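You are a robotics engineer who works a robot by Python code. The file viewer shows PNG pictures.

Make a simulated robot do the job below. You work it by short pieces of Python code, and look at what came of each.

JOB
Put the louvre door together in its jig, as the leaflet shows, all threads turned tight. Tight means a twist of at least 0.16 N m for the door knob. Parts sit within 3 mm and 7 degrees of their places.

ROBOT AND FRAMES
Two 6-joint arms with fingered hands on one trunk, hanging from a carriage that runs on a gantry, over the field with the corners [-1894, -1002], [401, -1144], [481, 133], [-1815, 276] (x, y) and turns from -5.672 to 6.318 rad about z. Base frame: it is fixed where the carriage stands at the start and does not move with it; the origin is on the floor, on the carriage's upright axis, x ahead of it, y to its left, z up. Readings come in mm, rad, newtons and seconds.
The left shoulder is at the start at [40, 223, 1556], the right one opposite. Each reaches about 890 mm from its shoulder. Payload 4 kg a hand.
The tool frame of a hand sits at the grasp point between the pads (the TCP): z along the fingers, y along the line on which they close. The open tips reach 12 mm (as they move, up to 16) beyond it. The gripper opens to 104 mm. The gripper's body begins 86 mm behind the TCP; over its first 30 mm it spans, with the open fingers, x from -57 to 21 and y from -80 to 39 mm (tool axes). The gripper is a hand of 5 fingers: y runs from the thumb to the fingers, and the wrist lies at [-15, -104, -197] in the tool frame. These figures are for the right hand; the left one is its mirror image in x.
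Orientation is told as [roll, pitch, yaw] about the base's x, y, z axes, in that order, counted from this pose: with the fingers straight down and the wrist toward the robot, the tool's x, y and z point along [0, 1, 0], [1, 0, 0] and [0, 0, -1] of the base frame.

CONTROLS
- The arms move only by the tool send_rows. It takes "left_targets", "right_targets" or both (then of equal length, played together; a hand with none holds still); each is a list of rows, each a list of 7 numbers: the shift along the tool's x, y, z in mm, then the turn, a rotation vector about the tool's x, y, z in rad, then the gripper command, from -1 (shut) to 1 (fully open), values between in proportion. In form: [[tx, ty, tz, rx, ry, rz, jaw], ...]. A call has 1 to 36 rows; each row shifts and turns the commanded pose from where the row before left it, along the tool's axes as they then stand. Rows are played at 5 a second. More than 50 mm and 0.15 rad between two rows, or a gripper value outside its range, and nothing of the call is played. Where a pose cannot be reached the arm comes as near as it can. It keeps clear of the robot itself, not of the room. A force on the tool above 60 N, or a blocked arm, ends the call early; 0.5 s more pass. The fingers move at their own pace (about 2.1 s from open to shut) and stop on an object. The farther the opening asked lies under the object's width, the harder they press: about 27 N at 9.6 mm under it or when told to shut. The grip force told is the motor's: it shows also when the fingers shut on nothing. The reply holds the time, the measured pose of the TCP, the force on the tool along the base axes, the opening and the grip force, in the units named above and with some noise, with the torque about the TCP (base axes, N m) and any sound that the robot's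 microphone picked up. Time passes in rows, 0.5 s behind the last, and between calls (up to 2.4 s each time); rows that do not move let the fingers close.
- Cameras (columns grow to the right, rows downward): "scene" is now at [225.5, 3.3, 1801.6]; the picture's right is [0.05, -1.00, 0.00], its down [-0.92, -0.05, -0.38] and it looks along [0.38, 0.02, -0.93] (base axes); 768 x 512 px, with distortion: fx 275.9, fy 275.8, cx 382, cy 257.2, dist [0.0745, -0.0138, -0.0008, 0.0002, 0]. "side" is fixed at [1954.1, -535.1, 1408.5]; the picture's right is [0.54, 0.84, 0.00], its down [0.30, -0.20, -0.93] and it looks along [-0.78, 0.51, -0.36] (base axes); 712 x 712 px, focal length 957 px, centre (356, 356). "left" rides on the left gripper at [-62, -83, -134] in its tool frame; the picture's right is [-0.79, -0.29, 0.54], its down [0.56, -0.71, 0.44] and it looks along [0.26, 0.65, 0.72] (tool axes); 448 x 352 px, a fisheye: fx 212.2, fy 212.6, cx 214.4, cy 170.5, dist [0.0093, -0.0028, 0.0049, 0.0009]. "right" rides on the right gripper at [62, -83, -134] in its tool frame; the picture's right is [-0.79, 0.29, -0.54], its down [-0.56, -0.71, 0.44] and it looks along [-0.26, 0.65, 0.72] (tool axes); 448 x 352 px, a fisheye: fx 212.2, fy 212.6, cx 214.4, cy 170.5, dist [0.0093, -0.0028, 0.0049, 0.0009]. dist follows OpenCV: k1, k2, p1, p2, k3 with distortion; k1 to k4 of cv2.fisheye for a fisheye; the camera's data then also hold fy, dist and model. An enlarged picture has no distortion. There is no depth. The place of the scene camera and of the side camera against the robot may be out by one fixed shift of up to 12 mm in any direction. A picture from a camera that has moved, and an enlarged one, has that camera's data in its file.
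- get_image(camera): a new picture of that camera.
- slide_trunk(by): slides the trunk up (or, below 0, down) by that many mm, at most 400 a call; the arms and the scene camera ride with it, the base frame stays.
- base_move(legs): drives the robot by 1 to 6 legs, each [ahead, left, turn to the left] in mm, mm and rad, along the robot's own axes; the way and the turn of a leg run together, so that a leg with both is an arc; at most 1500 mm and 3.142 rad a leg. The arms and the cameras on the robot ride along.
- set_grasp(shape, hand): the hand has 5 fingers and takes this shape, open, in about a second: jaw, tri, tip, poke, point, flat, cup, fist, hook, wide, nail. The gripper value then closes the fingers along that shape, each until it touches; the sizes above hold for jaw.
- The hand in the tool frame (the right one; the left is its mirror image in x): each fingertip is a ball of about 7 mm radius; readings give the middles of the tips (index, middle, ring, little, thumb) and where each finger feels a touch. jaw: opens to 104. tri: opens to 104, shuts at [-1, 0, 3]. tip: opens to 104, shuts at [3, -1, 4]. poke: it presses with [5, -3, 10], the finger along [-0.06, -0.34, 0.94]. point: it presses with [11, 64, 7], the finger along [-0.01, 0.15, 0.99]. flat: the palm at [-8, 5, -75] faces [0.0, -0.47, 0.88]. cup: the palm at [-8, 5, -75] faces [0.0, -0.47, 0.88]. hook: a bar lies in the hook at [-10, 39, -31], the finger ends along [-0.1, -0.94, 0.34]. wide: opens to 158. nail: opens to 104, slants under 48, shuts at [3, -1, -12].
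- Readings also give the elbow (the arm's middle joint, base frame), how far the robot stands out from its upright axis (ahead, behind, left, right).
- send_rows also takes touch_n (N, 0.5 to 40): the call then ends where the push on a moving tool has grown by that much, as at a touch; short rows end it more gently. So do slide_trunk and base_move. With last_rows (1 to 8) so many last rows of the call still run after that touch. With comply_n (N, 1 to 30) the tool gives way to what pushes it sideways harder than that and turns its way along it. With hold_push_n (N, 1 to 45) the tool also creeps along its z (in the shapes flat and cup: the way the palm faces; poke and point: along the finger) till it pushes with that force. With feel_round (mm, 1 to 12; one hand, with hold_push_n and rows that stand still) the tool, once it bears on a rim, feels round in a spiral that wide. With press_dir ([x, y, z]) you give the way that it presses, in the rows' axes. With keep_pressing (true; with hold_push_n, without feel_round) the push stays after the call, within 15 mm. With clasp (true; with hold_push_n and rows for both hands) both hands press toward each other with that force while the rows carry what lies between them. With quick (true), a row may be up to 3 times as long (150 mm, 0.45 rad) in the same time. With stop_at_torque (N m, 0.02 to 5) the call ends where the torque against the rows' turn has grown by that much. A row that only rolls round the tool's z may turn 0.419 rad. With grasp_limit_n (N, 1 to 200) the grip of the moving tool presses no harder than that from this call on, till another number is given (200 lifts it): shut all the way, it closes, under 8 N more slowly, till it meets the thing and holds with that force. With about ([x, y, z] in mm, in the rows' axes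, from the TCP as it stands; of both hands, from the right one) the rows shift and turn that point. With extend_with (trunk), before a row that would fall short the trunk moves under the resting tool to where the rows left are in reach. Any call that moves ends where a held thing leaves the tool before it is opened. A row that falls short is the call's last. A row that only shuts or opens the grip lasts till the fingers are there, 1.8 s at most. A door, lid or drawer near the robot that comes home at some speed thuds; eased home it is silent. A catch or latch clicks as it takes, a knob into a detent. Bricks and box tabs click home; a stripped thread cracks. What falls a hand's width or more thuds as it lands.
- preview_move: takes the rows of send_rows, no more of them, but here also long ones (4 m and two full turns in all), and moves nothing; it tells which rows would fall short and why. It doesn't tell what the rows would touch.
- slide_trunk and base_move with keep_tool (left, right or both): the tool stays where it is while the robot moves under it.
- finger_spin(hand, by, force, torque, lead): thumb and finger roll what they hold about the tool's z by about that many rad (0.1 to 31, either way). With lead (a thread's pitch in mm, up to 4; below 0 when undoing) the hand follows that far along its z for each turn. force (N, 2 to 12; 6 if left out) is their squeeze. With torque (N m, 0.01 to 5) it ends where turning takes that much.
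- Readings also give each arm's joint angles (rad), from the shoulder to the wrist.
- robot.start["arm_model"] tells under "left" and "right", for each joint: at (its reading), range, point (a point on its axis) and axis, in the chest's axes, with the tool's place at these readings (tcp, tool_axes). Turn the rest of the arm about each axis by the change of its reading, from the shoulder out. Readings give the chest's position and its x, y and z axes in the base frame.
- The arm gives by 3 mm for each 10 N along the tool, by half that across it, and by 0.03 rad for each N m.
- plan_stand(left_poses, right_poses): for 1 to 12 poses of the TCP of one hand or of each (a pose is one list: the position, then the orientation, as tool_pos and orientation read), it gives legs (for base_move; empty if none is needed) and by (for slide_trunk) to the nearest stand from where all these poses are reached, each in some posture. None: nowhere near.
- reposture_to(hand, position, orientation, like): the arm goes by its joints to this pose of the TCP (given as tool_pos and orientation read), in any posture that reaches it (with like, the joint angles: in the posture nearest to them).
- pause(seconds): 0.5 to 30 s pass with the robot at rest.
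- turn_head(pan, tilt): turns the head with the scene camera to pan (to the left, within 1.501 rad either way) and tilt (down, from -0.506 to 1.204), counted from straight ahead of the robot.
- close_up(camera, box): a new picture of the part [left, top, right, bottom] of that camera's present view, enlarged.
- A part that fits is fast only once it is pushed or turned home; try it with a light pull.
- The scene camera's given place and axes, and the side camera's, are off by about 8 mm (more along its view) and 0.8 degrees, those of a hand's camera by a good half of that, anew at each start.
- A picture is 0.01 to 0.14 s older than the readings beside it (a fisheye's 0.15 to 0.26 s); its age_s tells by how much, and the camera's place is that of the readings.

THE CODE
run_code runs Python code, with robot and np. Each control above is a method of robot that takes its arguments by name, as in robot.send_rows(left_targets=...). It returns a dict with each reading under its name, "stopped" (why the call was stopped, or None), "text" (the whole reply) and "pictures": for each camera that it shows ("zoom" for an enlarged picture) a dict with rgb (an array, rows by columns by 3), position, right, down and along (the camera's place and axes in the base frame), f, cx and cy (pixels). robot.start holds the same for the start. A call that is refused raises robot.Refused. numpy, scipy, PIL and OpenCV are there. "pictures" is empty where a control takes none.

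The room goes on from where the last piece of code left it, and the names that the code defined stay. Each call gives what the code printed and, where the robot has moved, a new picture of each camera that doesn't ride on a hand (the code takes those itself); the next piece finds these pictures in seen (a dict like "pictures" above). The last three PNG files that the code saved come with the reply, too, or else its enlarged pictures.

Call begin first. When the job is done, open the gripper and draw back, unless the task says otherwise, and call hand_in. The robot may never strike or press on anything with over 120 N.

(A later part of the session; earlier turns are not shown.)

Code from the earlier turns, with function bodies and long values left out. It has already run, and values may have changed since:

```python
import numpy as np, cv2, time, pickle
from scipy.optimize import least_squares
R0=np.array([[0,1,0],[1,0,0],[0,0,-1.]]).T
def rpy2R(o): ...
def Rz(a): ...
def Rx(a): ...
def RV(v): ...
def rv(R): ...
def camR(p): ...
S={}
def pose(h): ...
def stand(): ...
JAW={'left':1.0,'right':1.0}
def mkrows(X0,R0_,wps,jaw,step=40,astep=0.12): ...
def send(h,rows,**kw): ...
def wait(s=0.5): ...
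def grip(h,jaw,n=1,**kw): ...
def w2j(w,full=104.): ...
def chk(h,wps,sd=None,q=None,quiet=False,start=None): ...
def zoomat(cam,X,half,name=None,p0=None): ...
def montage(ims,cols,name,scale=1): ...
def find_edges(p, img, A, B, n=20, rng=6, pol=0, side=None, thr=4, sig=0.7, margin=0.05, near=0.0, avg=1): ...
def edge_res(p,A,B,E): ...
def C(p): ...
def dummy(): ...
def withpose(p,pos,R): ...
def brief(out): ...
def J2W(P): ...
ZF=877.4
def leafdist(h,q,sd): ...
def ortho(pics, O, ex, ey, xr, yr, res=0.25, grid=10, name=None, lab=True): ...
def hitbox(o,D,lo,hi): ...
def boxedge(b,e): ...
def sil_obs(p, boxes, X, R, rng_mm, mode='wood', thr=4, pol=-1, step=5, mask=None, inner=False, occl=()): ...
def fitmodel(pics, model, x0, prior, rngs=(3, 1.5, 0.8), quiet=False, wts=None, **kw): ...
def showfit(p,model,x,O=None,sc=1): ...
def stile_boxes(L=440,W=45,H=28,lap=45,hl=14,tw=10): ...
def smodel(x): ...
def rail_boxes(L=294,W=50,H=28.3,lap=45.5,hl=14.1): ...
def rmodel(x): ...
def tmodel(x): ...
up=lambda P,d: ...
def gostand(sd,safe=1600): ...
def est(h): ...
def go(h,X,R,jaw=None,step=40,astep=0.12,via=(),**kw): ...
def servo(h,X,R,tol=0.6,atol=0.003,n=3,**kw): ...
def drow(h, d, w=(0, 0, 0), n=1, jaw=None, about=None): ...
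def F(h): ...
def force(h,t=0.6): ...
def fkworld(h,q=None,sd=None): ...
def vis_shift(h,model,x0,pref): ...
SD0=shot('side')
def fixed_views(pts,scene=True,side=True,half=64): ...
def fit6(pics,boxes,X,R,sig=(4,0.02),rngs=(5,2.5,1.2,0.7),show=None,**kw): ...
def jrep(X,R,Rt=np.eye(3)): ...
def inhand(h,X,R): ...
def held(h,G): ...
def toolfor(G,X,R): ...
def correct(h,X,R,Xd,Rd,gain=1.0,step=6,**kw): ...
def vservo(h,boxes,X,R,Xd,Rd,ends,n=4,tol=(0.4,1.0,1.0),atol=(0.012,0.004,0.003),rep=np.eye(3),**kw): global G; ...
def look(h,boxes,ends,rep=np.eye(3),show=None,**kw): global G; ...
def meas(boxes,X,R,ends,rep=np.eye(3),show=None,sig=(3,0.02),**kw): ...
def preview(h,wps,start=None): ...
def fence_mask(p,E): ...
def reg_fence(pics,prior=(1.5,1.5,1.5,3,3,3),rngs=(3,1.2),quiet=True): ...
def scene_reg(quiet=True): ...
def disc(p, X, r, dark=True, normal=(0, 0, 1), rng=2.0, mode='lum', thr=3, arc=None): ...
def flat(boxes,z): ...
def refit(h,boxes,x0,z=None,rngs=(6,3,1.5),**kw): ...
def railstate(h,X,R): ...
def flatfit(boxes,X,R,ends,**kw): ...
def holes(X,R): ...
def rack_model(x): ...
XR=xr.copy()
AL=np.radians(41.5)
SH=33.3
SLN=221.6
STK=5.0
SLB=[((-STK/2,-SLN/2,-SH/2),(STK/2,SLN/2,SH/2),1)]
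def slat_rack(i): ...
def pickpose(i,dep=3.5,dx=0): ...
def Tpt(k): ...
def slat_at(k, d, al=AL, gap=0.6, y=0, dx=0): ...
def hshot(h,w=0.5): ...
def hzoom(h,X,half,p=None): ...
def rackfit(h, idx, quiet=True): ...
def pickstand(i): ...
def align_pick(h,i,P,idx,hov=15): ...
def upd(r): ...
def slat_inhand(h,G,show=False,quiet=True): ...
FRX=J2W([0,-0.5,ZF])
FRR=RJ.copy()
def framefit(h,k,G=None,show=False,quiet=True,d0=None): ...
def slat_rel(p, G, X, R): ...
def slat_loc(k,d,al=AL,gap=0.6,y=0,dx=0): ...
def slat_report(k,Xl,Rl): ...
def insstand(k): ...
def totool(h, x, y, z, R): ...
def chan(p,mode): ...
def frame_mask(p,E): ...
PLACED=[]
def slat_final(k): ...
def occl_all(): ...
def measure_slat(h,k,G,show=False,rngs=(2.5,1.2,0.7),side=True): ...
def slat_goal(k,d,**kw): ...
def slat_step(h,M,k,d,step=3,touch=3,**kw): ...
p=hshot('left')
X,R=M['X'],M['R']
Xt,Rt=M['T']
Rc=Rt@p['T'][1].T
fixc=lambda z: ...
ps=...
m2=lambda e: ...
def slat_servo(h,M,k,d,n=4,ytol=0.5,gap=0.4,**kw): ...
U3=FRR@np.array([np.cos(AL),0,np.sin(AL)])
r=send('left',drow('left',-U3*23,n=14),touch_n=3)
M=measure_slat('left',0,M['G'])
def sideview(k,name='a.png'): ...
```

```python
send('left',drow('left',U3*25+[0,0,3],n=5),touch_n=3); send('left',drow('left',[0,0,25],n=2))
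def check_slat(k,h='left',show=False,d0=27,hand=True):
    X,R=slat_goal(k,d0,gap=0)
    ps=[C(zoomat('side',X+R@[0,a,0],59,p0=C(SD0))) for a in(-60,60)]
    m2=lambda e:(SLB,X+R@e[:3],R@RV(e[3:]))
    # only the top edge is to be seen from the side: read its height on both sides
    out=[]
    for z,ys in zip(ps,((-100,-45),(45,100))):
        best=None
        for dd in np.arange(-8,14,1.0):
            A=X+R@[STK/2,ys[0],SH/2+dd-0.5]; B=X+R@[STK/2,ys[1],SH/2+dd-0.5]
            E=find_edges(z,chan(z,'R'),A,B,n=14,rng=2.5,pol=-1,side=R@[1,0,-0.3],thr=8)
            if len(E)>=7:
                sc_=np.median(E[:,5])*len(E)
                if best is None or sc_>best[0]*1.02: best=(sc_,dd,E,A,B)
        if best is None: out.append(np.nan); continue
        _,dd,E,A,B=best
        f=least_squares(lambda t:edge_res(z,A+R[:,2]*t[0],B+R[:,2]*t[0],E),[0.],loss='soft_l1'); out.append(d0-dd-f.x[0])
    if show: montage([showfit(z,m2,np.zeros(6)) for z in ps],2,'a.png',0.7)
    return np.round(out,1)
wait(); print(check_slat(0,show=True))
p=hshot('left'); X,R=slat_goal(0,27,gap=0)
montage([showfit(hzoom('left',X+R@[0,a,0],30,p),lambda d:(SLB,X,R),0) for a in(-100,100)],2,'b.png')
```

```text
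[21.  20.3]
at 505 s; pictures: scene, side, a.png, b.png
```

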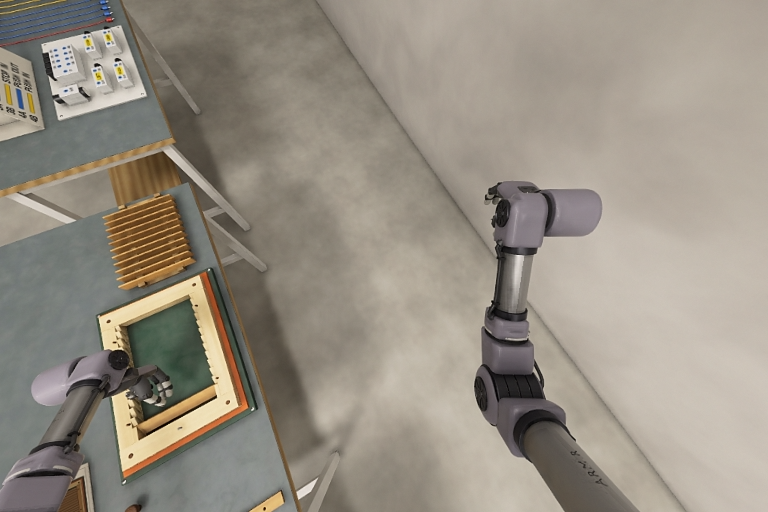

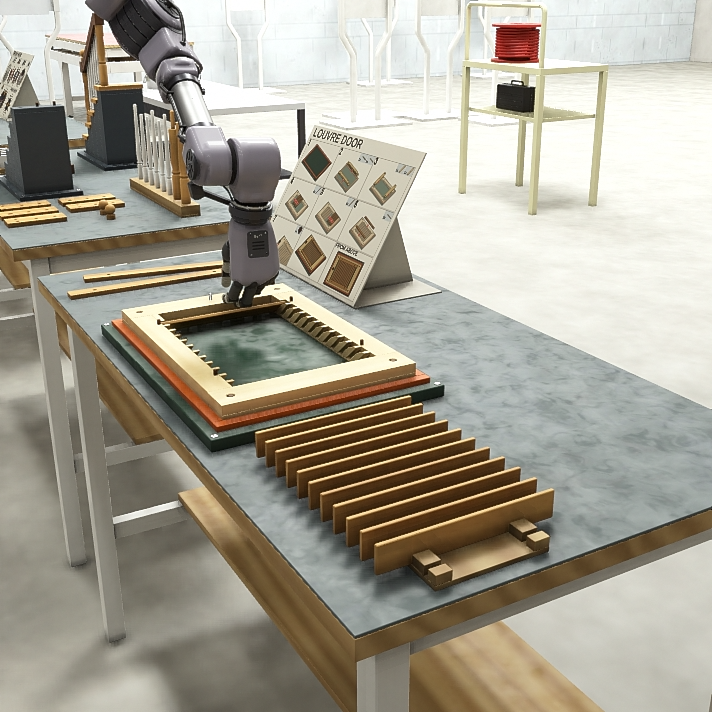

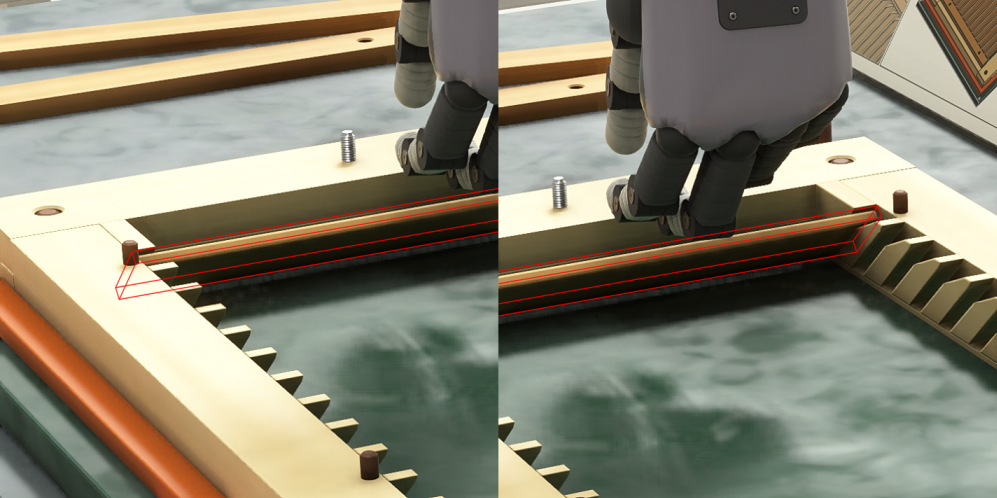

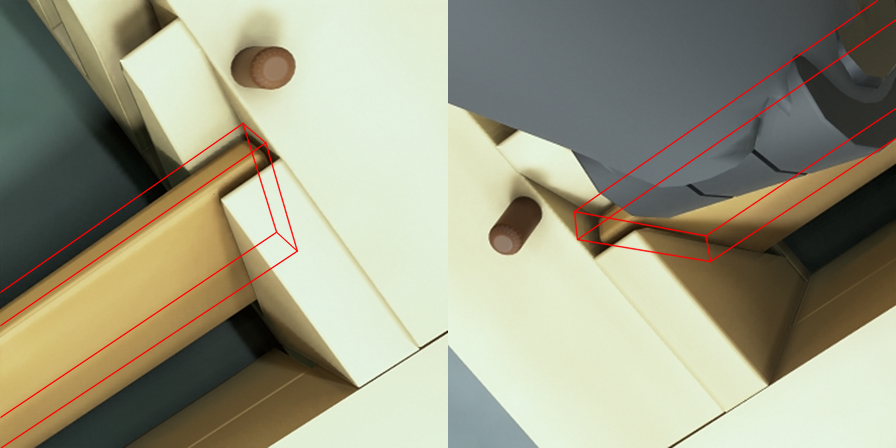

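```python
lib14=r'''
def check_slat(k,d0=29,show=False):
    X,R=slat_goal(k,d0,gap=0)
    ps=[C(zoomat('side',X+R@[0,a,0],59,p0=C(SD0))) for a in(-60,60)]; out=[]
    for z,ys in zip(ps,((-85,-45),(45,98))):
        best=None; a=z['rgb'].astype(float)
        for dd in np.arange(-5,24,1.0):
            A=X+R@[STK/2-0.3,ys[0],SH/2+dd-0.3]; B=X+R@[STK/2-0.3,ys[1],SH/2+dd-0.3]
            E=find_edges(z,chan(z,'R'),A,B,n=14,rng=2.5,pol=-1,side=R@[1,0,-0.3],thr=6)
            if len(E):
                u,v=np.round(E[:,1:3]-4*E[:,3:5]).astype(int).T; c=a[v,u]; E=E[(c[:,0]>1.6*c[:,2])&(c[:,0]>110)]
            if len(E)>=7: best=(dd,E,A,B); break
        if best is None: out.append(np.nan); continue
        dd,E,A,B=best
        f=least_squares(lambda t:edge_res(z,A+R[:,2]*t[0],B+R[:,2]*t[0],E),[0.],loss='soft_l1'); out.append(d0-dd-f.x[0])
    if show: montage(ps,2,'a.png',0.6)
    return np.round(out,1)
def slat_final(k): return slat_goal(k,29.3,gap=0)
RD=np.array([-2.0,0,-0.8,0.001])
def rackfit(h,idx,quiet=True):
    p=hshot(h); X,R=slat_rack(idx[-1])
    z=hzoom(h,X+R@[-10,-95,8],45,p)
    def m(d):
        bx,X0,R0_=rack_model(np.r_[XR[:3]+d[:3],XR[3]+d[3],XR[4:]])
        return [(b[0],b[1],int(j in idx[-3:])) for j,b in enumerate(bx) if j in idx or j==12],X0,R0_
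    best=None
    for s_ in (0,1.7,-1.7):
        d,obs=fitmodel([z,p],m,RD+[s_,0,0,0],[3,3,1.0,0.004],rngs=(2,1.2,0.8),quiet=quiet,mode='R',inner=True)
        if best is None or fitmodel.n>best[0]: best=(fitmodel.n,d,obs)
        if fitmodel.n>0.8*min(len(idx),3)*100: break
    fitmodel.n,d,obs=best
    return d,p,z,m,obs
def align_pick(h,i,P,idx,hov=15):
    for it in range(5):
        d,p,z,m,obs=rackfit(h,idx); X,R=p['T']; e=P[0]+d[:3]+Rz(XR[3])@[0,d[3]*i*XR[7],0]+[0,0,hov]-X
        Rr=Rz(XR[3]); print('  off',np.round(Rr.T@e,1),'d',np.round(d[:3],1),'n',fitmodel.n)
        if fitmodel.n<0.55*min(len(idx),3)*100: 
            montage([showfit(z,m,d,obs[0]),showfit(p,m,d,obs[1])],2,'a.png'); raise RuntimeError('poor rack fit')
        if abs((Rr.T@e)[0])<0.9 and abs(e[1])<2.5 and abs(e[2])<5: return e+[0,0,-hov]
        send(h,mkrows(X,R,[(X+e*(1 if it==0 else 0.7),P[1] if it==0 else R)],JAW[h],3,0.05))
    raise RuntimeError('pick not aligned')
def midpose(z):
    s=stand(); return (Rz(s[2])@[470,420,0]+[s[0],s[1],z],rpy2R([0,0,s[2]+0.6]))
def qgostand(sd):
    import io,contextlib
    with contextlib.redirect_stdout(io.StringIO()) as f: gostand(sd)
    t=f.getvalue()
    if 'stop' in t or 'bump' in t or 'thud' in t or 'left the' in t: print(t); raise RuntimeError('drive')
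def gocheck(h,X,R,via=(),**kw):
    ok,out=chk(h,list(via)+[(X,R)],quiet=True)
    if not ok or min(leafdist(h,o[0],stand()) for o in out)<25: raise RuntimeError('path %s'%brief(out))
    r=go(h,X,R,via=via,**kw)
    if r['stopped'] or 'out of reach' in r['text']: raise RuntimeError('go: '+str(r['stopped']))
    return r
def pick_slat(i,dep=3.0,force_n=12):
    h='left'
    gocheck(h,*midpose(S['chest position'][2]-415),via=[up(pose(h),50)],jaw=w2j(10),step=40)
    qgostand(pickstand(i))
    P=pickpose(i,dep,1.0)
    gocheck(h,P[0]+[-2,0,17],P[1],via=[up(P,90)],step=30)
    e=align_pick(h,i,P,list(range(i+1)))
    r=send(h,drow(h,[0,0,e[2]],n=8),touch_n=2.5)
    if r['stopped']: raise RuntimeError('touch on the way down')
    grip(h,-1,n=5,grasp_limit_n=force_n); t=S.get('left_touch'); print('  grip',S['left_width'],S['left_grasp_force'],t)
    r=send(h,drow(h,[0,0,45],n=9),touch_n=4)
    if r['stopped']: raise RuntimeError('force on lifting')
    G,d=slat_inhand(h,(np.array([0,0,SH/2-dep-0.5]),R0.T@Rz(0.02))); print('  in hand',np.round(G[0],1),np.round(d[3:],3),fitmodel.n)
    if fitmodel.n<100: raise RuntimeError('slat not seen in hand')
    gocheck(h,*midpose(S['chest position'][2]-415),via=[up(P,100)],step=35)
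    return G
def bring_slat(k,G,al=AL,d0=-32):
    h='left'; qgostand(insstand(k))
    Q=toolfor(G,*slat_goal(k,d0,al=al)); gocheck(h,*Q,via=[up(Q,60)],step=30,astep=0.1)
    return measure_slat(h,k,G,rngs=(3.5,2.5,1.2,0.7))
def insert_slat(k,M,dend=20):
    h='left'
    slat_step(h,M,k,-15,gap=0.6); M=measure_slat(h,k,M['G'])
    M=slat_servo(h,M,k,-15,gap=0.6)
    if abs(M['y'])>0.9 or M['ns']<150: raise RuntimeError('not centred')
    r=send(h,drow(h,-U3*(-3-M['rep'][:,0].mean()),n=8),touch_n=2); M=measure_slat(h,k,M['G'])
    if r['stopped'] or abs(np.diff(M['rep'][:,0])[0])>3: print('  held up at the mouth'); return M,False
    n3=FRR@np.array([-np.sin(AL),0,np.cos(AL)])
    r=send(h,drow(h,-U3*(dend-M['rep'][:,0].mean())+n3*(0.7-M['rep'][:,1].mean())*0.6,n=14),touch_n=3); M=measure_slat(h,k,M['G'])
    if M['rep'][:,0].min()<dend-3.5: print('  held up in the slot',r['stopped']); return M,False
    return M,True
def release_slat(k):
    h='left'; grip(h,w2j(11),n=4); wait(0.5)
    r=send(h,drow(h,U3*25+[0,0,3],n=5),touch_n=3)
    if r['stopped']: raise RuntimeError('touch on leaving')
    send(h,drow(h,[0,0,40],n=2)); wait(0.5)
    dd=check_slat(k,show=True); print('  slat',k,'depth',dd)
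    if k not in PLACED: PLACED.append(k)
    return dd
'''
open('lib14.py','w').write(lib14); exec(lib14)
print(check_slat(0)); PLACED.append(0)
t0=time.time()
G=pick_slat(10); M=bring_slat(1,G); M,ok=insert_slat(1,M)
if ok: release_slat(1)
print(time.time()-t0)
```

```text
[32.3 31.6]
  off [ 1.2  1.6 -1.6] d [-1.6 -0.4 -0.4] n 294
  off [-0.4 -0.9 -0.1] d [-0.9  0.6 -0.7] n 293
  grip 1.3 12.1 [[-5.4, 2.1, 4.4], [10.1, 3.2, 2.7], None, None, [-0.6, -2.5, 2.8]]
  in hand [-1.8 -0.4 14.7] [ 0.025  0.078 -0.016] 148
  [n 265 256, cam [-0.5  0.4  0.4], slip [-0.2  0.3 -0.2] [-18. -30. -30.], F [-0.2 -0.3 -0.6]]  depth A,B -33.1 -29.5  gap A,B 3.5 -3.4  y -0.72  angle 43.4
  [n 252 233, cam [-0.7  0.2 -0.8], slip [ 0.4 -0.2  0.1] [-4. -1. 23.], F [ 0.4 -0.2 -0.4]]  depth A,B -16.0 -14.8  gap A,B -3.7 1.5  y -1.55  angle 41.8
  [n 240 257, cam [-0.3  1.8 -0.5], slip [ 0.1 -0.1 -0.2] [3. 6. 1.], F [ 0.1  0.1 -0.4]]  depth A,B -14.6 -14.4  gap A,B 1.4 1.3  y -0.76  angle 40.9
  [n 241 238, cam [-0.3  0.9  0.6], slip [-0.  -0.   0.1] [-0. -3.  0.], F [ 0.4 -0.2 -0.2]]  depth A,B -14.7 -15.2  gap A,B -0.0 0.6  y 0.27  angle 41.7
  [n 209 255, cam [-0.2  0.5 -0.1], slip [ 0.  -0.3 -0. ] [-0.  2.  5.], F [ 0.3 -0.1 -0. ]]  depth A,B -2.4 -2.4  gap A,B -0.8 0.8  y 0.70  angle 41.6
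  [n 180 266, cam [ 0.6  1.5 -0.1], slip [-0.   0.1  0.7] [-4. -2. -6.], F [ 0.9 -0.1 -0.8]]  depth A,B 18.4 19.0  gap A,B -0.1 0.7  y 0.29  angle 41.8
  slat 1 depth [32.1 31.6]
256.1436221599579
at 559 s; pictures: scene, side, a.png
```

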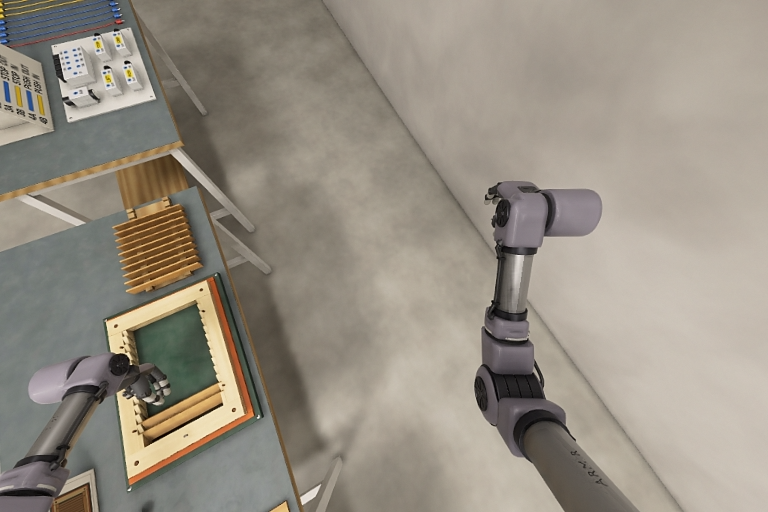

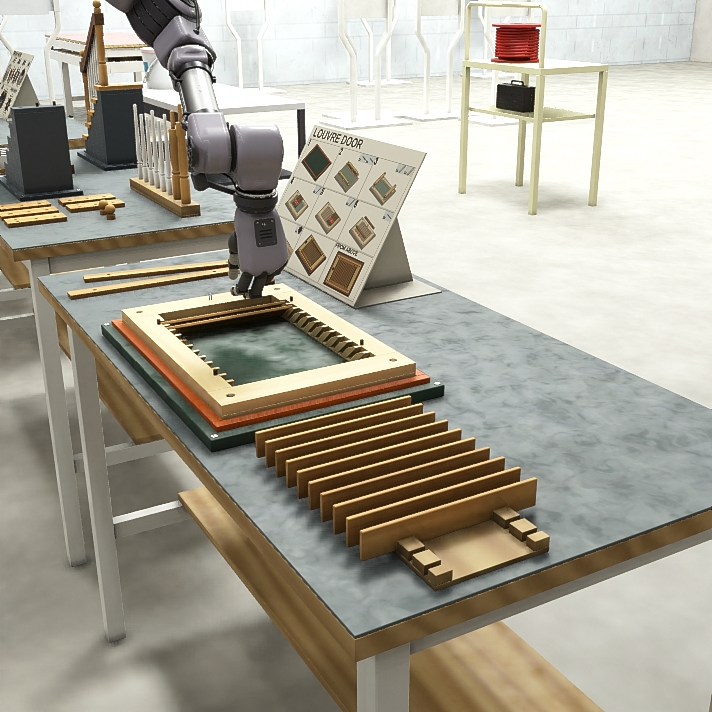

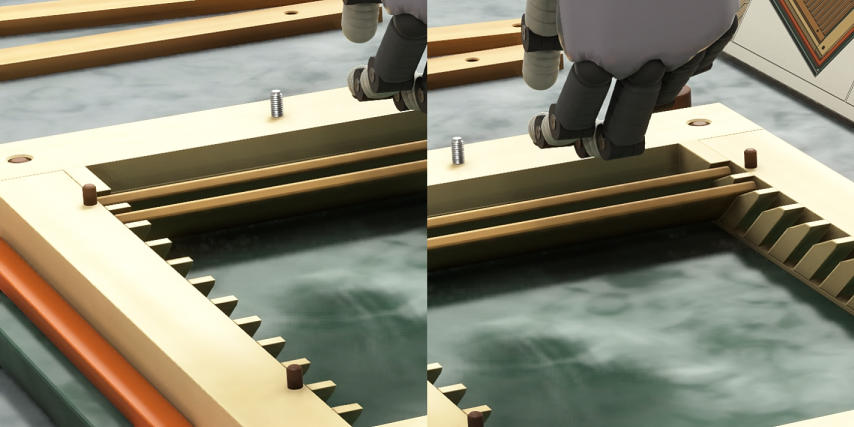

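```python
def cycle(k):
    global G,M
    print('== slat',k)
    G=pick_slat(11-k); M=bring_slat(k,G); M,ok=insert_slat(k,M)
    if not ok: raise RuntimeError('insertion held up')
    dd=release_slat(k)
    if not (np.nanmin(dd)>30): raise RuntimeError('not home')
for k in (2,3): cycle(k)
```

```text
== slat 2
  off [ 0.7  0.1 -1.9] d [-1.5  0.6 -0.4] n 303
  grip 0.8 12.3 [[-5.6, 2.9, 3.6], [10.6, 3.4, 2.2], None, None, [0.1, -2.0, 3.2]]
  in hand [ 0.6  0.6 14. ] [0.002 0.052 0.001] 147
  [n 273 262, cam [-1.1  0.6 -0.2], slip [-0.2  0.8 -0.2] [-21.   7. -16.], F [ 0.1 -0.3 -0.2]]  depth A,B -36.5 -31.5  gap A,B 1.8 -1.4  y 2.11  angle 41.5
  [n 273 239, cam [-0.1  1.1 -0.1], slip [-0.1 -0.4  0.1] [ 6. -7. 11.], F [ 0.  -0.  -0.6]]  depth A,B -12.3 -13.5  gap A,B -0.9 1.4  y -3.06  angle 41.7
  [n 270 255, cam [-0.2  1.2 -0.3], slip [ 0.1 -0.  -0.1] [ 0.  2. -0.], F [-0.1 -0.1 -0.4]]  depth A,B -15.2 -15.3  gap A,B 0.6 1.4  y -0.31  angle 41.3
  [n 246 252, cam [-0.3  1.2  0.2], slip [ 0.1 -0.1 -0.2] [24.  6. 13.], F [ 0.   0.  -0.2]]  depth A,B -0.8 -6.0  gap A,B -0.2 3.2  y 0.52  angle 41.0
  held up at the mouth
Traceback (most recent call last):
  File "code82", line 8, in <module>
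    for k in (2,3): cycle(k)
                    ~~~~~^^^
  File "code82", line 5, in cycle
    if not ok: raise RuntimeError('insertion held up')
               ^^^^^^^^^^^^^^^^^^^^^^^^^^^^^^^^^^^^^^^
RuntimeError: insertion held up
at 602 s; pictures: scene, side, 1476_zoom.png, 1477_zoom.png, 1478_zoom.png
```

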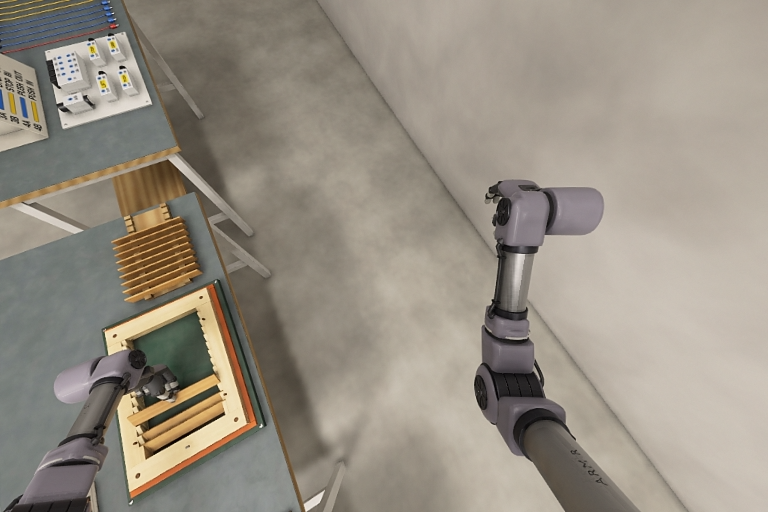

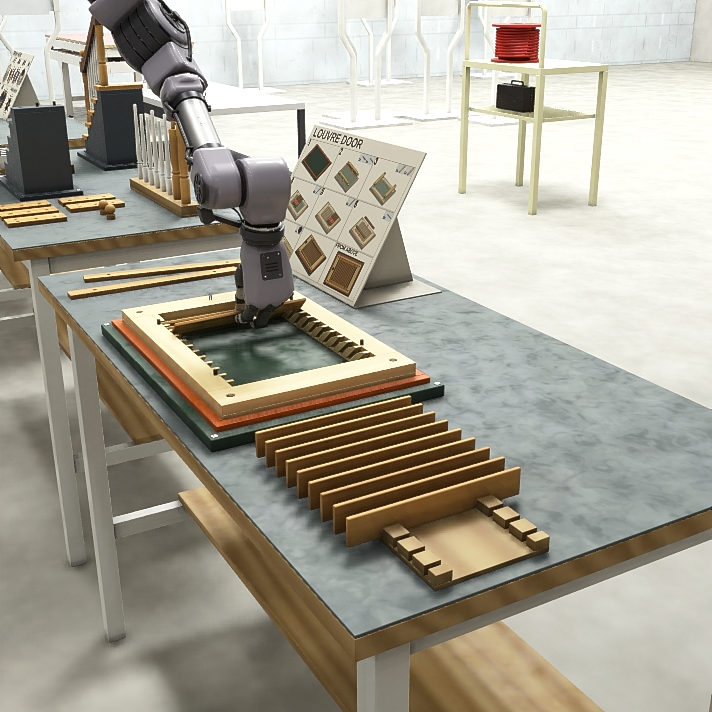

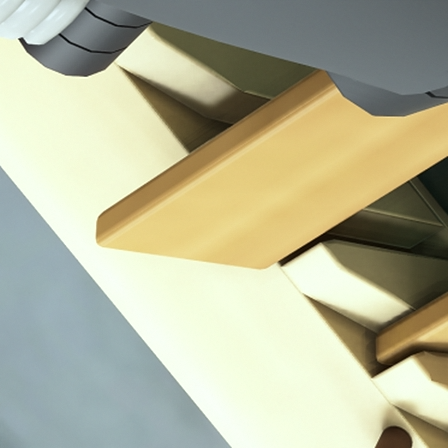

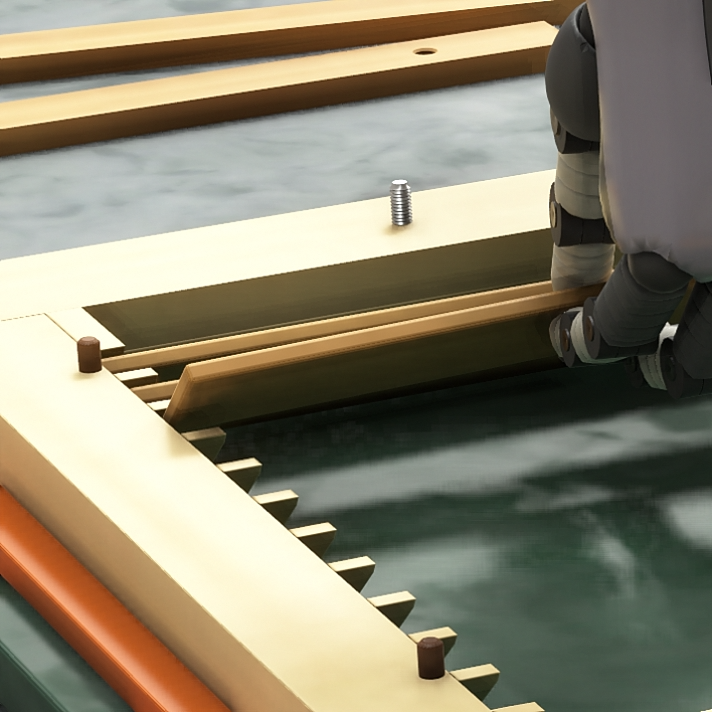

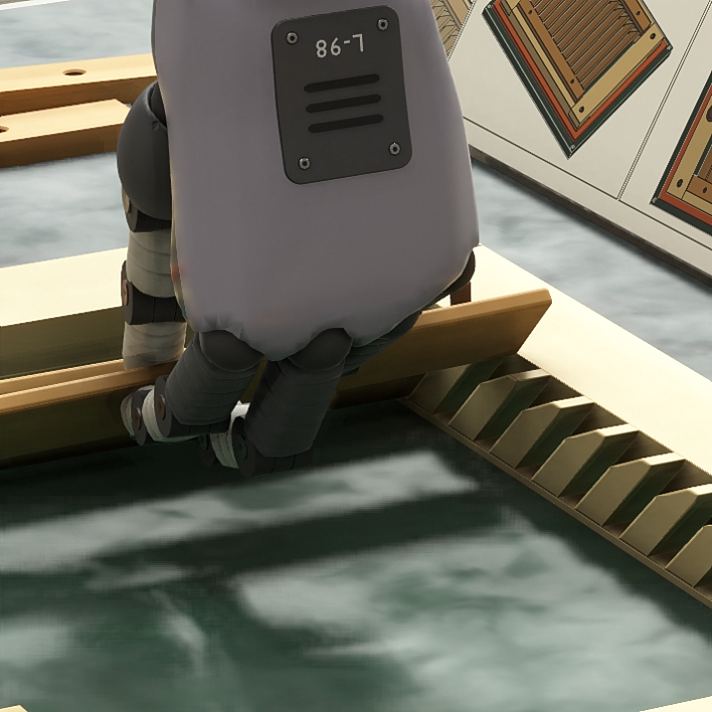

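```python
lib15=r'''
def mouth(h,k,M,dm=-3,al=AL,gap=0.6):
    # both ends into the mouths; an end that rests on the stile is freed by a shift toward the other
    for it in range(5):
        r=M['rep']; dif=r[0,0]-r[1,0]; dg=r[1,1]-r[0,1]
        if abs(dif)<2.5 and abs(dg)<2.2 and r[:,0].min()>dm-2.5: return M,True
        zA,zB=[(-x[0]*np.sin(AL)+x[1]*np.cos(AL))+21 for x in r]
        high=max(zA,zB)>26.3 and abs(zA-zB)>2
        if high:
            sg=-1 if zB>zA else 1
            send(h,drow(h,FRR@[0,sg*1.2,0],n=2),touch_n=3); M=measure_slat(h,k,M['G'])
            zA,zB=[(-x[0]*np.sin(AL)+x[1]*np.cos(AL))+21 for x in M['rep']]
            slat_step(h,M,k,dm,gap=gap,al=al,y=float(np.clip(M['y'],-0.4,0.4)),step=1.5,touch=2)
        else: slat_step(h,M,k,dm,gap=gap,al=al,y=float(np.clip(M['y'],-0.4,0.4)),step=1.5,touch=2)
        M=measure_slat(h,k,M['G'])
    return M,False
def feed(h,k,M,dend):
    n3=FRR@np.array([-np.sin(AL),0,np.cos(AL)])
    r=send(h,drow(h,-U3*(dend-M['rep'][:,0].mean())+n3*(0.7-M['rep'][:,1].mean())*0.6,n=14),touch_n=3); M=measure_slat(h,k,M['G'])
    if M['rep'][:,0].min()<dend-3.5: print('  held up in the slot',r['stopped']); return M,False
    return M,True
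def insert_slat(k,M,dend=20):
    h='left'
    slat_step(h,M,k,-19,gap=0.6); M=measure_slat(h,k,M['G'])
    M=slat_servo(h,M,k,-15,gap=0.6,y=-0.15)
    if abs(M['y'])>0.9 or M['ns']<150: raise RuntimeError('not centred')
    r=send(h,drow(h,-U3*(-3-M['rep'][:,0].mean()),n=8),touch_n=2); M=measure_slat(h,k,M['G'])
    M,ok=mouth(h,k,M)
    if not ok: print('  held up at the mouth'); return M,False
    return feed(h,k,M,dend)
'''
open('lib15.py','w').write(lib15); exec(lib15)
M,ok=mouth('left',2,M)
if ok: M,ok=feed('left',2,M,20)
if ok: release_slat(2)
else: sideview(2)
```

```text
[n 250 250, cam [-0.3  0.7  0. ], slip [-0.1  0.   0.2] [-18.  -6.  -6.], F [-0.2 -0.3 -0.5]]  depth A,B -1.8 -3.0  gap A,B -0.4 2.0  y -0.73  angle 41.3
  [n 241 244, cam [-0.5  0.7  0.3], slip [ 0.  0. -0.] [-0. -2. -1.], F [ 0.1  0.  -0. ]]  depth A,B -3.6 -3.0  gap A,B 0.7 1.2  y -0.07  angle 41.7
  [n 161 261, cam [-1.1  1.5  0.1], slip [0.1 0.  0.5] [2. 1. 3.], F [ 0.9  0.4 -1. ]]  depth A,B 19.8 20.3  gap A,B 0.0 0.9  y -0.44  angle 41.7
  slat 2 depth [32.3 31.4]
at 613 s; pictures: scene, side, a.png
```

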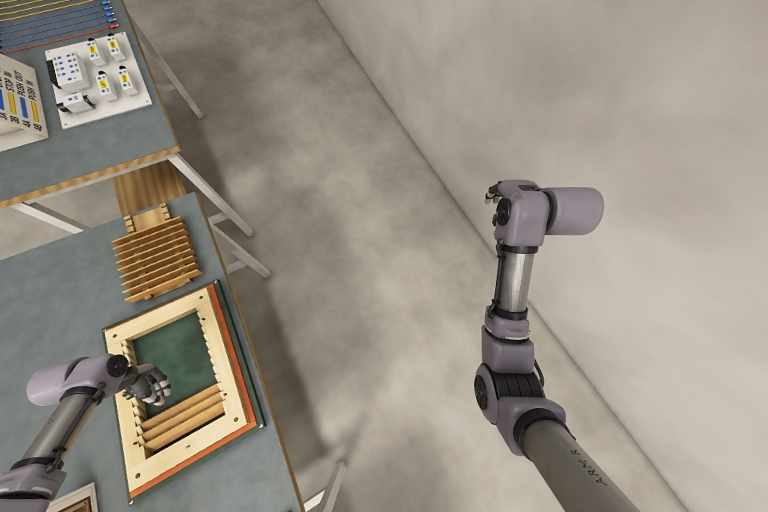

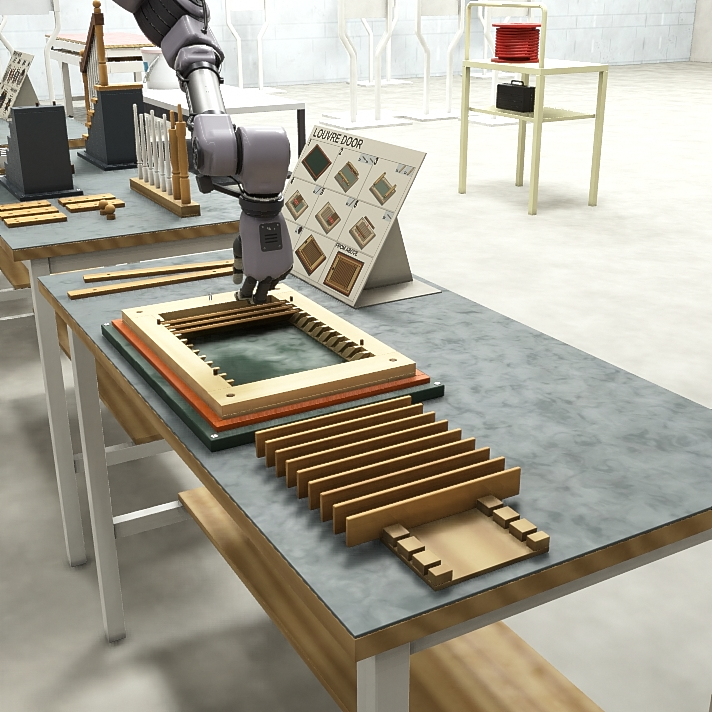

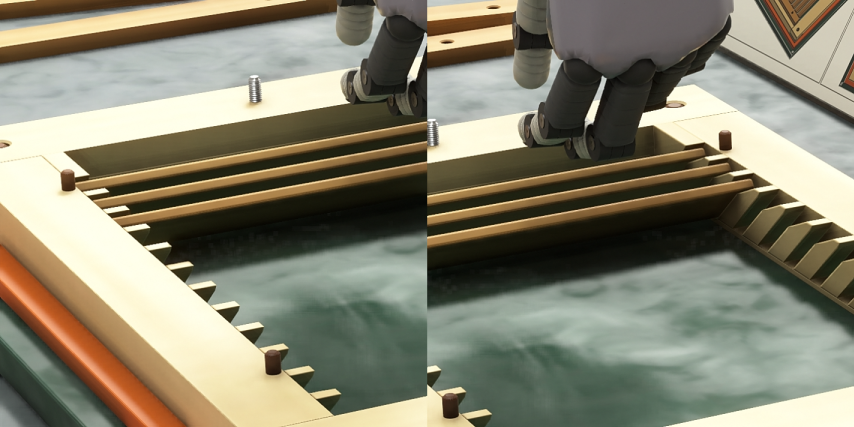

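```python
try:
    for k in (3,4,5): cycle(k)
except RuntimeError as ex:
    print('ERR',ex); sideview(k)
```

```text
== slat 3
  off [ 1.7 -0.7 -2.3] d [-1.6  0.9 -0.1] n 300
  off [-0.5  0.4  0.5] d [-1.8  0.4 -1. ] n 298
  grip 0.0 11.8 [[-6.1, 2.5, 3.9], [10.5, 2.0, 2.6], None, None, [0.1, -2.9, 2.9]]
  in hand [ 1.1 -0.6 13.4] [-0.001  0.083  0.   ] 149
  [n 341 283, cam [-0.1  1.7 -0.9], slip [ 0.7  0.2 -0.4] [-15.  -1.   5.], F [-0.4 -0.1 -0.2]]  depth A,B -31.7 -28.8  gap A,B -2.3 -0.8  y -1.02  angle 42.0
  [n 295 285, cam [-0.4  1.2 -0.3], slip [-0.3  0.1  0.5] [-2. 14. -1.], F [-0.1 -0.2 -0.1]]  depth A,B -20.3 -19.1  gap A,B 1.8 2.5  y 0.52  angle 40.8
  [n 284 263, cam [-0.8  0.4 -0.5], slip [-0.6  0.4  0.9] [-2. -7. -1.], F [ 0.2 -0.1 -0.3]]  depth A,B -15.8 -16.0  gap A,B 1.2 1.0  y 0.59  angle 41.8
  [n 269 245, cam [-0.6  0.6 -0.4], slip [-0.3  0.3  0.4] [  3. -14.  -3.], F [-0.4  0.2 -0.4]]  depth A,B -15.6 -15.8  gap A,B 1.1 -0.5  y -0.92  angle 41.9
  [n 267 248, cam [-0.4  0.5 -0.7], slip [-0. -0. -0.] [ 0.  0. -0.], F [ 0.1  0.  -0.2]]  depth A,B -14.6 -15.4  gap A,B 1.6 0.6  y 0.56  angle 41.5
  [n 277 225, cam [-0.1  0.6  0.8], slip [-0.2  0.1  0.3] [-4.  1. -3.], F [-0.2  0.4 -0.4]]  depth A,B -15.2 -14.5  gap A,B -0.3 0.5  y 0.39  angle 41.7
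  [n 247 277, cam [-1.   1.  -0.3], slip [ 0.8 -0.4 -1. ] [ 1. 10. -2.], F [ 0.5  0.  -0.2]]  depth A,B -2.5 -2.1  gap A,B -1.0 -0.7  y 0.04  angle 41.1
  [n 192 251, cam [ 0.3  0.8 -0.5], slip [ 0.1 -0.6 -0.1] [ 7. 36.  2.], F [-0.   0.4 -0.3]]  depth A,B 21.6 20.5  gap A,B 0.0 0.8  y -0.76  angle 39.0
  slat 3 depth [31.9 31.3]
== slat 4
  off [-0.7 -0.7 -2.8] d [-2.3  0.5 -0.4] n 313
  grip 3.7 11.9 [[-6.1, 2.1, 3.2], [9.8, 1.5, 2.4], None, None, [0.0, -2.5, 2.8]]
  in hand [ 0.6 -0.1 13.3] [0.01  0.035 0.017] 146
  [n 317 238, cam [-0.6  0.2 -0.8], slip [-0.5  0.6 -0.3] [-36.  43. -22.], F [-0.2 -0.   0.1]]  depth A,B -36.6 -29.2  gap A,B 1.5 -1.6  y 0.62  angle 39.6
  [n 329 276, cam [-0.6  1.   0.6], slip [-0.4  0.6  0.6] [ 19. -15.  17.], F [-0.2  0.  -0.2]]  depth A,B -16.3 -20.8  gap A,B 0.8 3.3  y -0.36  angle 41.9
  [n 311 251, cam [-0.2  1.4 -0.5], slip [-0.3 -0.1  0.5] [ 4. -6.  3.], F [ 0.2 -0.1  0.1]]  depth A,B -15.8 -15.1  gap A,B -0.2 0.8  y -0.57  angle 42.0
  [n 306 246, cam [-0.6  0.8  0.3], slip [ 0.1  0.1 -0.1] [-5.  1. -3.], F [ 0.  -0.1 -0.3]]  depth A,B -15.0 -15.4  gap A,B 0.5 0.5  y -0.36  angle 41.5
  [n 234 255, cam [-1.3  0.5  0.5], slip [ 0.6 -0.9 -1.3] [-13.  30.   1.], F [-0.1 -0.3 -0.5]]  depth A,B -2.9 -0.4  gap A,B 1.1 1.1  y -0.67  angle 39.8
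  [n 192 253, cam [ 0.2  0.9 -0.1], slip [0.2 0.  0.7] [-21. -20.   2.], F [ 2.4  2.2 -0.9]]  depth A,B 14.2 21.2  gap A,B 0.6 1.0  y -0.37  angle 41.0
  held up in the slot stopped in row 14 (left hand): the force on the tool changed by as much as was asked; the commanded pose now lies on the row's line, as far along as the tool got
ERR insertion held up
at 717 s; pictures: scene, side, a.png
```

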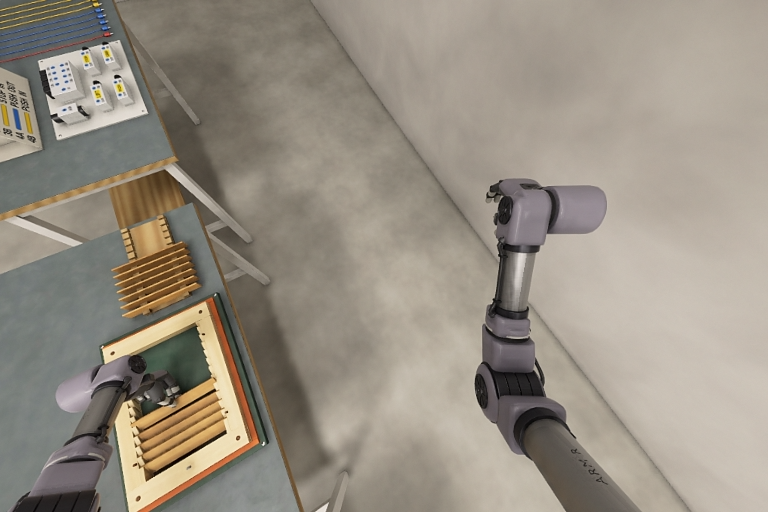

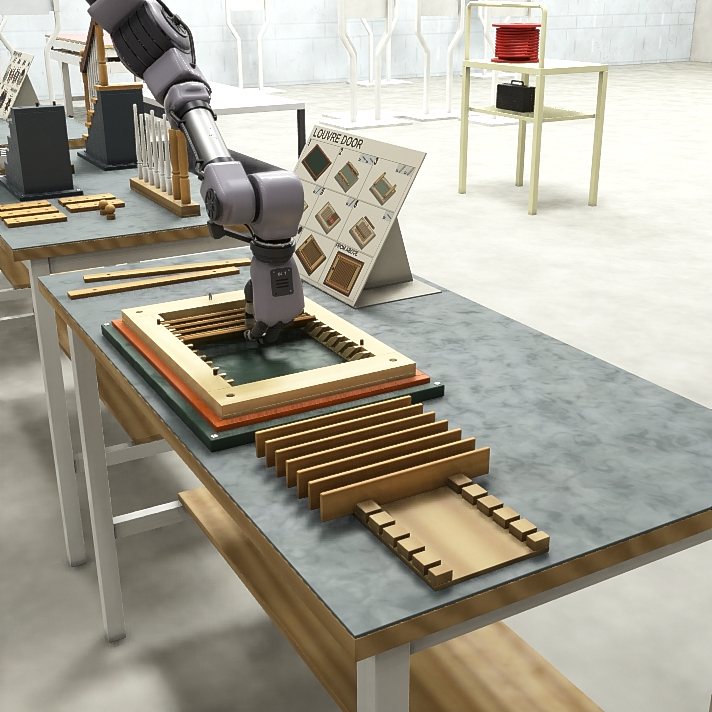

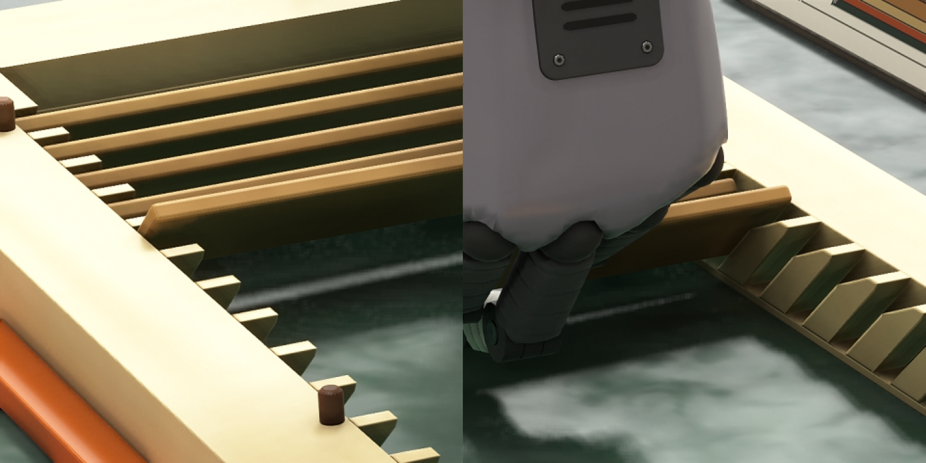

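```python
lib16=r'''
def feed(h,k,M,dend):
    n3=FRR@np.array([-np.sin(AL),0,np.cos(AL)])
    r=send(h,drow(h,-U3*(dend-M['rep'][:,0].mean())+n3*(0.7-M['rep'][:,1].mean())*0.6+FRR@[0,-0.5*M['y'],0],n=14),touch_n=2.5); M=measure_slat(h,k,M['G'])
    return feed2(h,k,M,dend)
def feed2(h,k,M,dend):
    n3=FRR@np.array([-np.sin(AL),0,np.cos(AL)])
    for it in range(4):
        rp=M['rep']; dif=rp[1,0]-rp[0,0]
        if rp[:,0].min()>dend-3 and abs(dif)<4: return M,True
        f=force(h)[0]; fy=f@FRR[:,1]; fn=f@n3
        dy=np.clip(fy*0.5,-1.5,1.5) if abs(fy)>0.6 else 0.4*np.sign(dif)
        send(h,drow(h,FRR@[0,dy,0]+n3*np.clip(fn*0.4,-1.2,1.2)*(abs(fn)>0.8),n=2)); M=measure_slat(h,k,M['G'])
        rp=M['rep']; dif=rp[1,0]-rp[0,0]
        w=rv(slat_goal(k,dend)[1]@M['R'].T); w=n3*(w@n3)*0.8
        send(h,drow(h,-U3*(dend-rp[:,0].mean()),w,n=6,about=M['X']),touch_n=2.5); M=measure_slat(h,k,M['G'])
    return M,False
'''
open('lib16.py','w').write(lib16); exec(lib16)
M,ok=feed2('left',4,M,20)
if ok:
    dd=release_slat(4)
    try:
        assert np.nanmin(dd)>30
        for k in (5,): cycle(k)
    except RuntimeError as ex:
        print('ERR',ex); sideview(k)
else: sideview(4)
```

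```text
[n 196 256, cam [-0.1  1.5 -1.2], slip [-0.3  0.  -0.2] [27. 23.  2.], F [-0.4  0.2 -0.5]]  depth A,B 18.2 19.5  gap A,B 0.3 0.8  y -0.13  angle 39.6
  [n 195 252, cam [-0.6  0.1 -0. ], slip [-0.2 -0.2 -0. ] [-1. 10.  0.], F [-0.6 -0.2  0.6]]  depth A,B 18.9 20.3  gap A,B 0.3 0.8  y 0.20  angle 39.0
  slat 4 depth [32.2 31.7]
== slat 5
  off [ 1.  -1.8 -0.4] d [-0.9  0.4 -1. ] n 317
  off [ 1.  -0.2 -0.7] d [-1.9  0.1 -0.7] n 317
  off [-0.3  0.3 -0.6] d [-2.2 -0.  -0.4] n 316
  grip 0.0 12.4 [[-5.2, 3.7, 2.6], [10.7, 2.4, 2.4], None, None, [0.4, -1.5, 4.5]]
  in hand [ 1.1  0.6 13.2] [-0.001  0.072  0.024] 147
  [n 324 273, cam [-0.2 -0.2  0.3], slip [ 0.4  0.3 -0.5] [ 0. -3. 12.], F [ 0.1 -0.3 -0.2]]  depth A,B -30.5 -30.5  gap A,B -2.0 0.7  y 0.63  angle 42.1
  [n 298 269, cam [-1.3  0.4 -0. ], slip [-0.8  0.5  1. ] [-6. -5. -3.], F [ 0.3  0.4 -0.2]]  depth A,B -21.6 -20.4  gap A,B 1.5 0.3  y -0.61  angle 41.5
  [n 295 243, cam [0.3 0.9 0.4], slip [-0.5  0.4  0.7] [ -3. -19.  -2.], F [ 0.2  0.2 -0.3]]  depth A,B -16.0 -15.3  gap A,B 0.1 -0.2  y -0.24  angle 42.8
  [n 264 285, cam [-0.3  0.7 -0.8], slip [ 0.6 -0.4 -0.8] [-17.   9.   2.], F [0.3 1.5 0.2]]  depth A,B -4.8 -0.5  gap A,B -0.3 0.1  y -0.39  angle 42.3
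  [n 283 268, cam [-0.3  1.8 -0.5], slip [ 0.2  0.  -0.4] [15. -2. -1.], F [ 0.2 -0.1 -0.4]]  depth A,B -1.1 -4.2  gap A,B 0.9 -0.7  y -0.51  angle 41.4
  [n 280 267, cam [-0.1  0.5 -0.4], slip [ 0.3 -0.3 -0.5] [20. 16.  2.], F [-0.6  0.2 -0.2]]  depth A,B -0.2 -4.9  gap A,B 0.2 1.7  y -1.10  angle 40.5
  [n 263 281, cam [ 0.2  1.  -0.7], slip [ 0.1 -0.2  0. ] [-11.  -6.   4.], F [ 0.1 -0.1 -0.2]]  depth A,B -3.3 -1.3  gap A,B -0.1 0.3  y -0.63  angle 41.9
  [n 229 260, cam [-1.   1.4 -0. ], slip [-0.2 -0.1  0.5] [-3.  8.  2.], F [ 0.4 -0.4 -0.3]]  depth A,B 18.6 21.2  gap A,B 0.2 0.8  y 0.43  angle 41.5
  slat 5 depth [29.5 29.1]
ERR not home
at 782 s; pictures: scene, side, a.png
```

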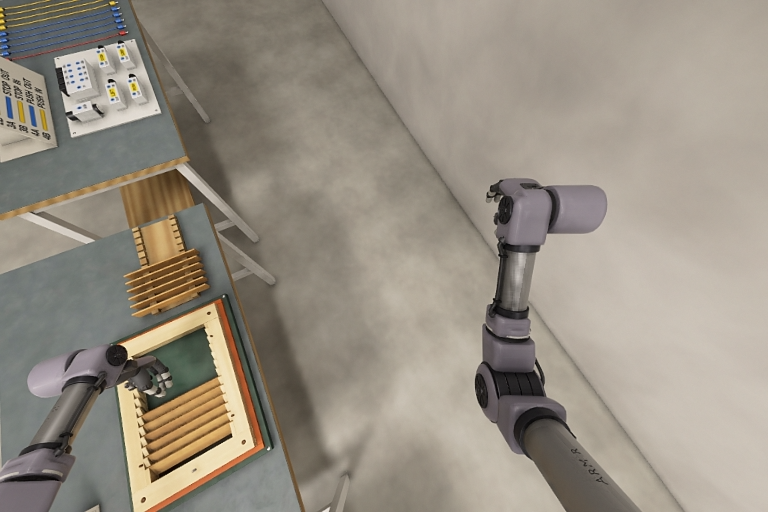

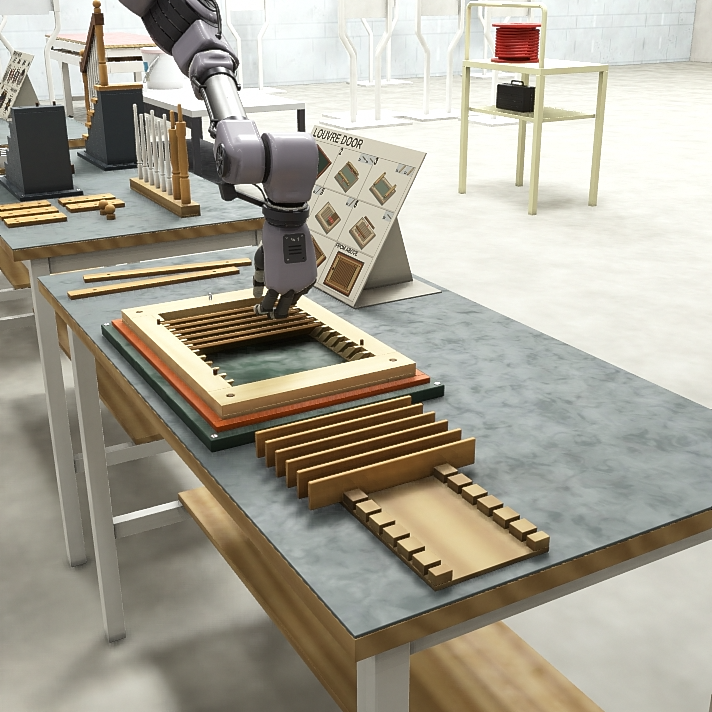

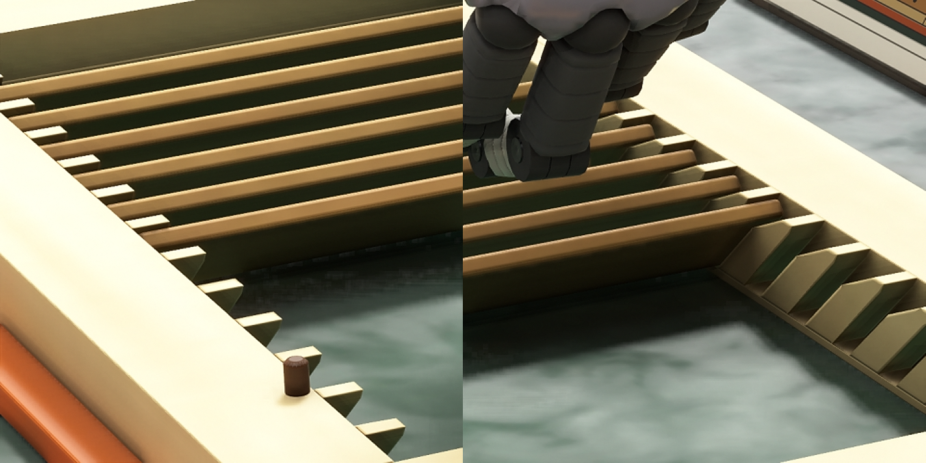

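```python
send('left',drow('left',[0,0,60],n=3)); wait()
def slat_profile(name='a.png',xr=(-150,40)):
    zz=[C(zoomat('side',J2W([a,95,ZF+22]),59,p0=C(SD0))) for a in(-70,80)]
    im=[ortho(zz,FRX+FRR@[0,y,0],FRR[:,0],[0,0,1],xr,(8,36),res=0.14,grid=5) for y in(101.5,110.8)]
    montage(im,1,name)
slat_profile(); print([check_slat(k).tolist() for k in range(6)])
```

```text
[[31.7, 29.0], [31.7, 29.1], [31.8, 29.2], [31.8, 29.2], [31.9, 31.4], [29.5, 29.0]]
at 784 s; pictures: scene, side, a.png
```

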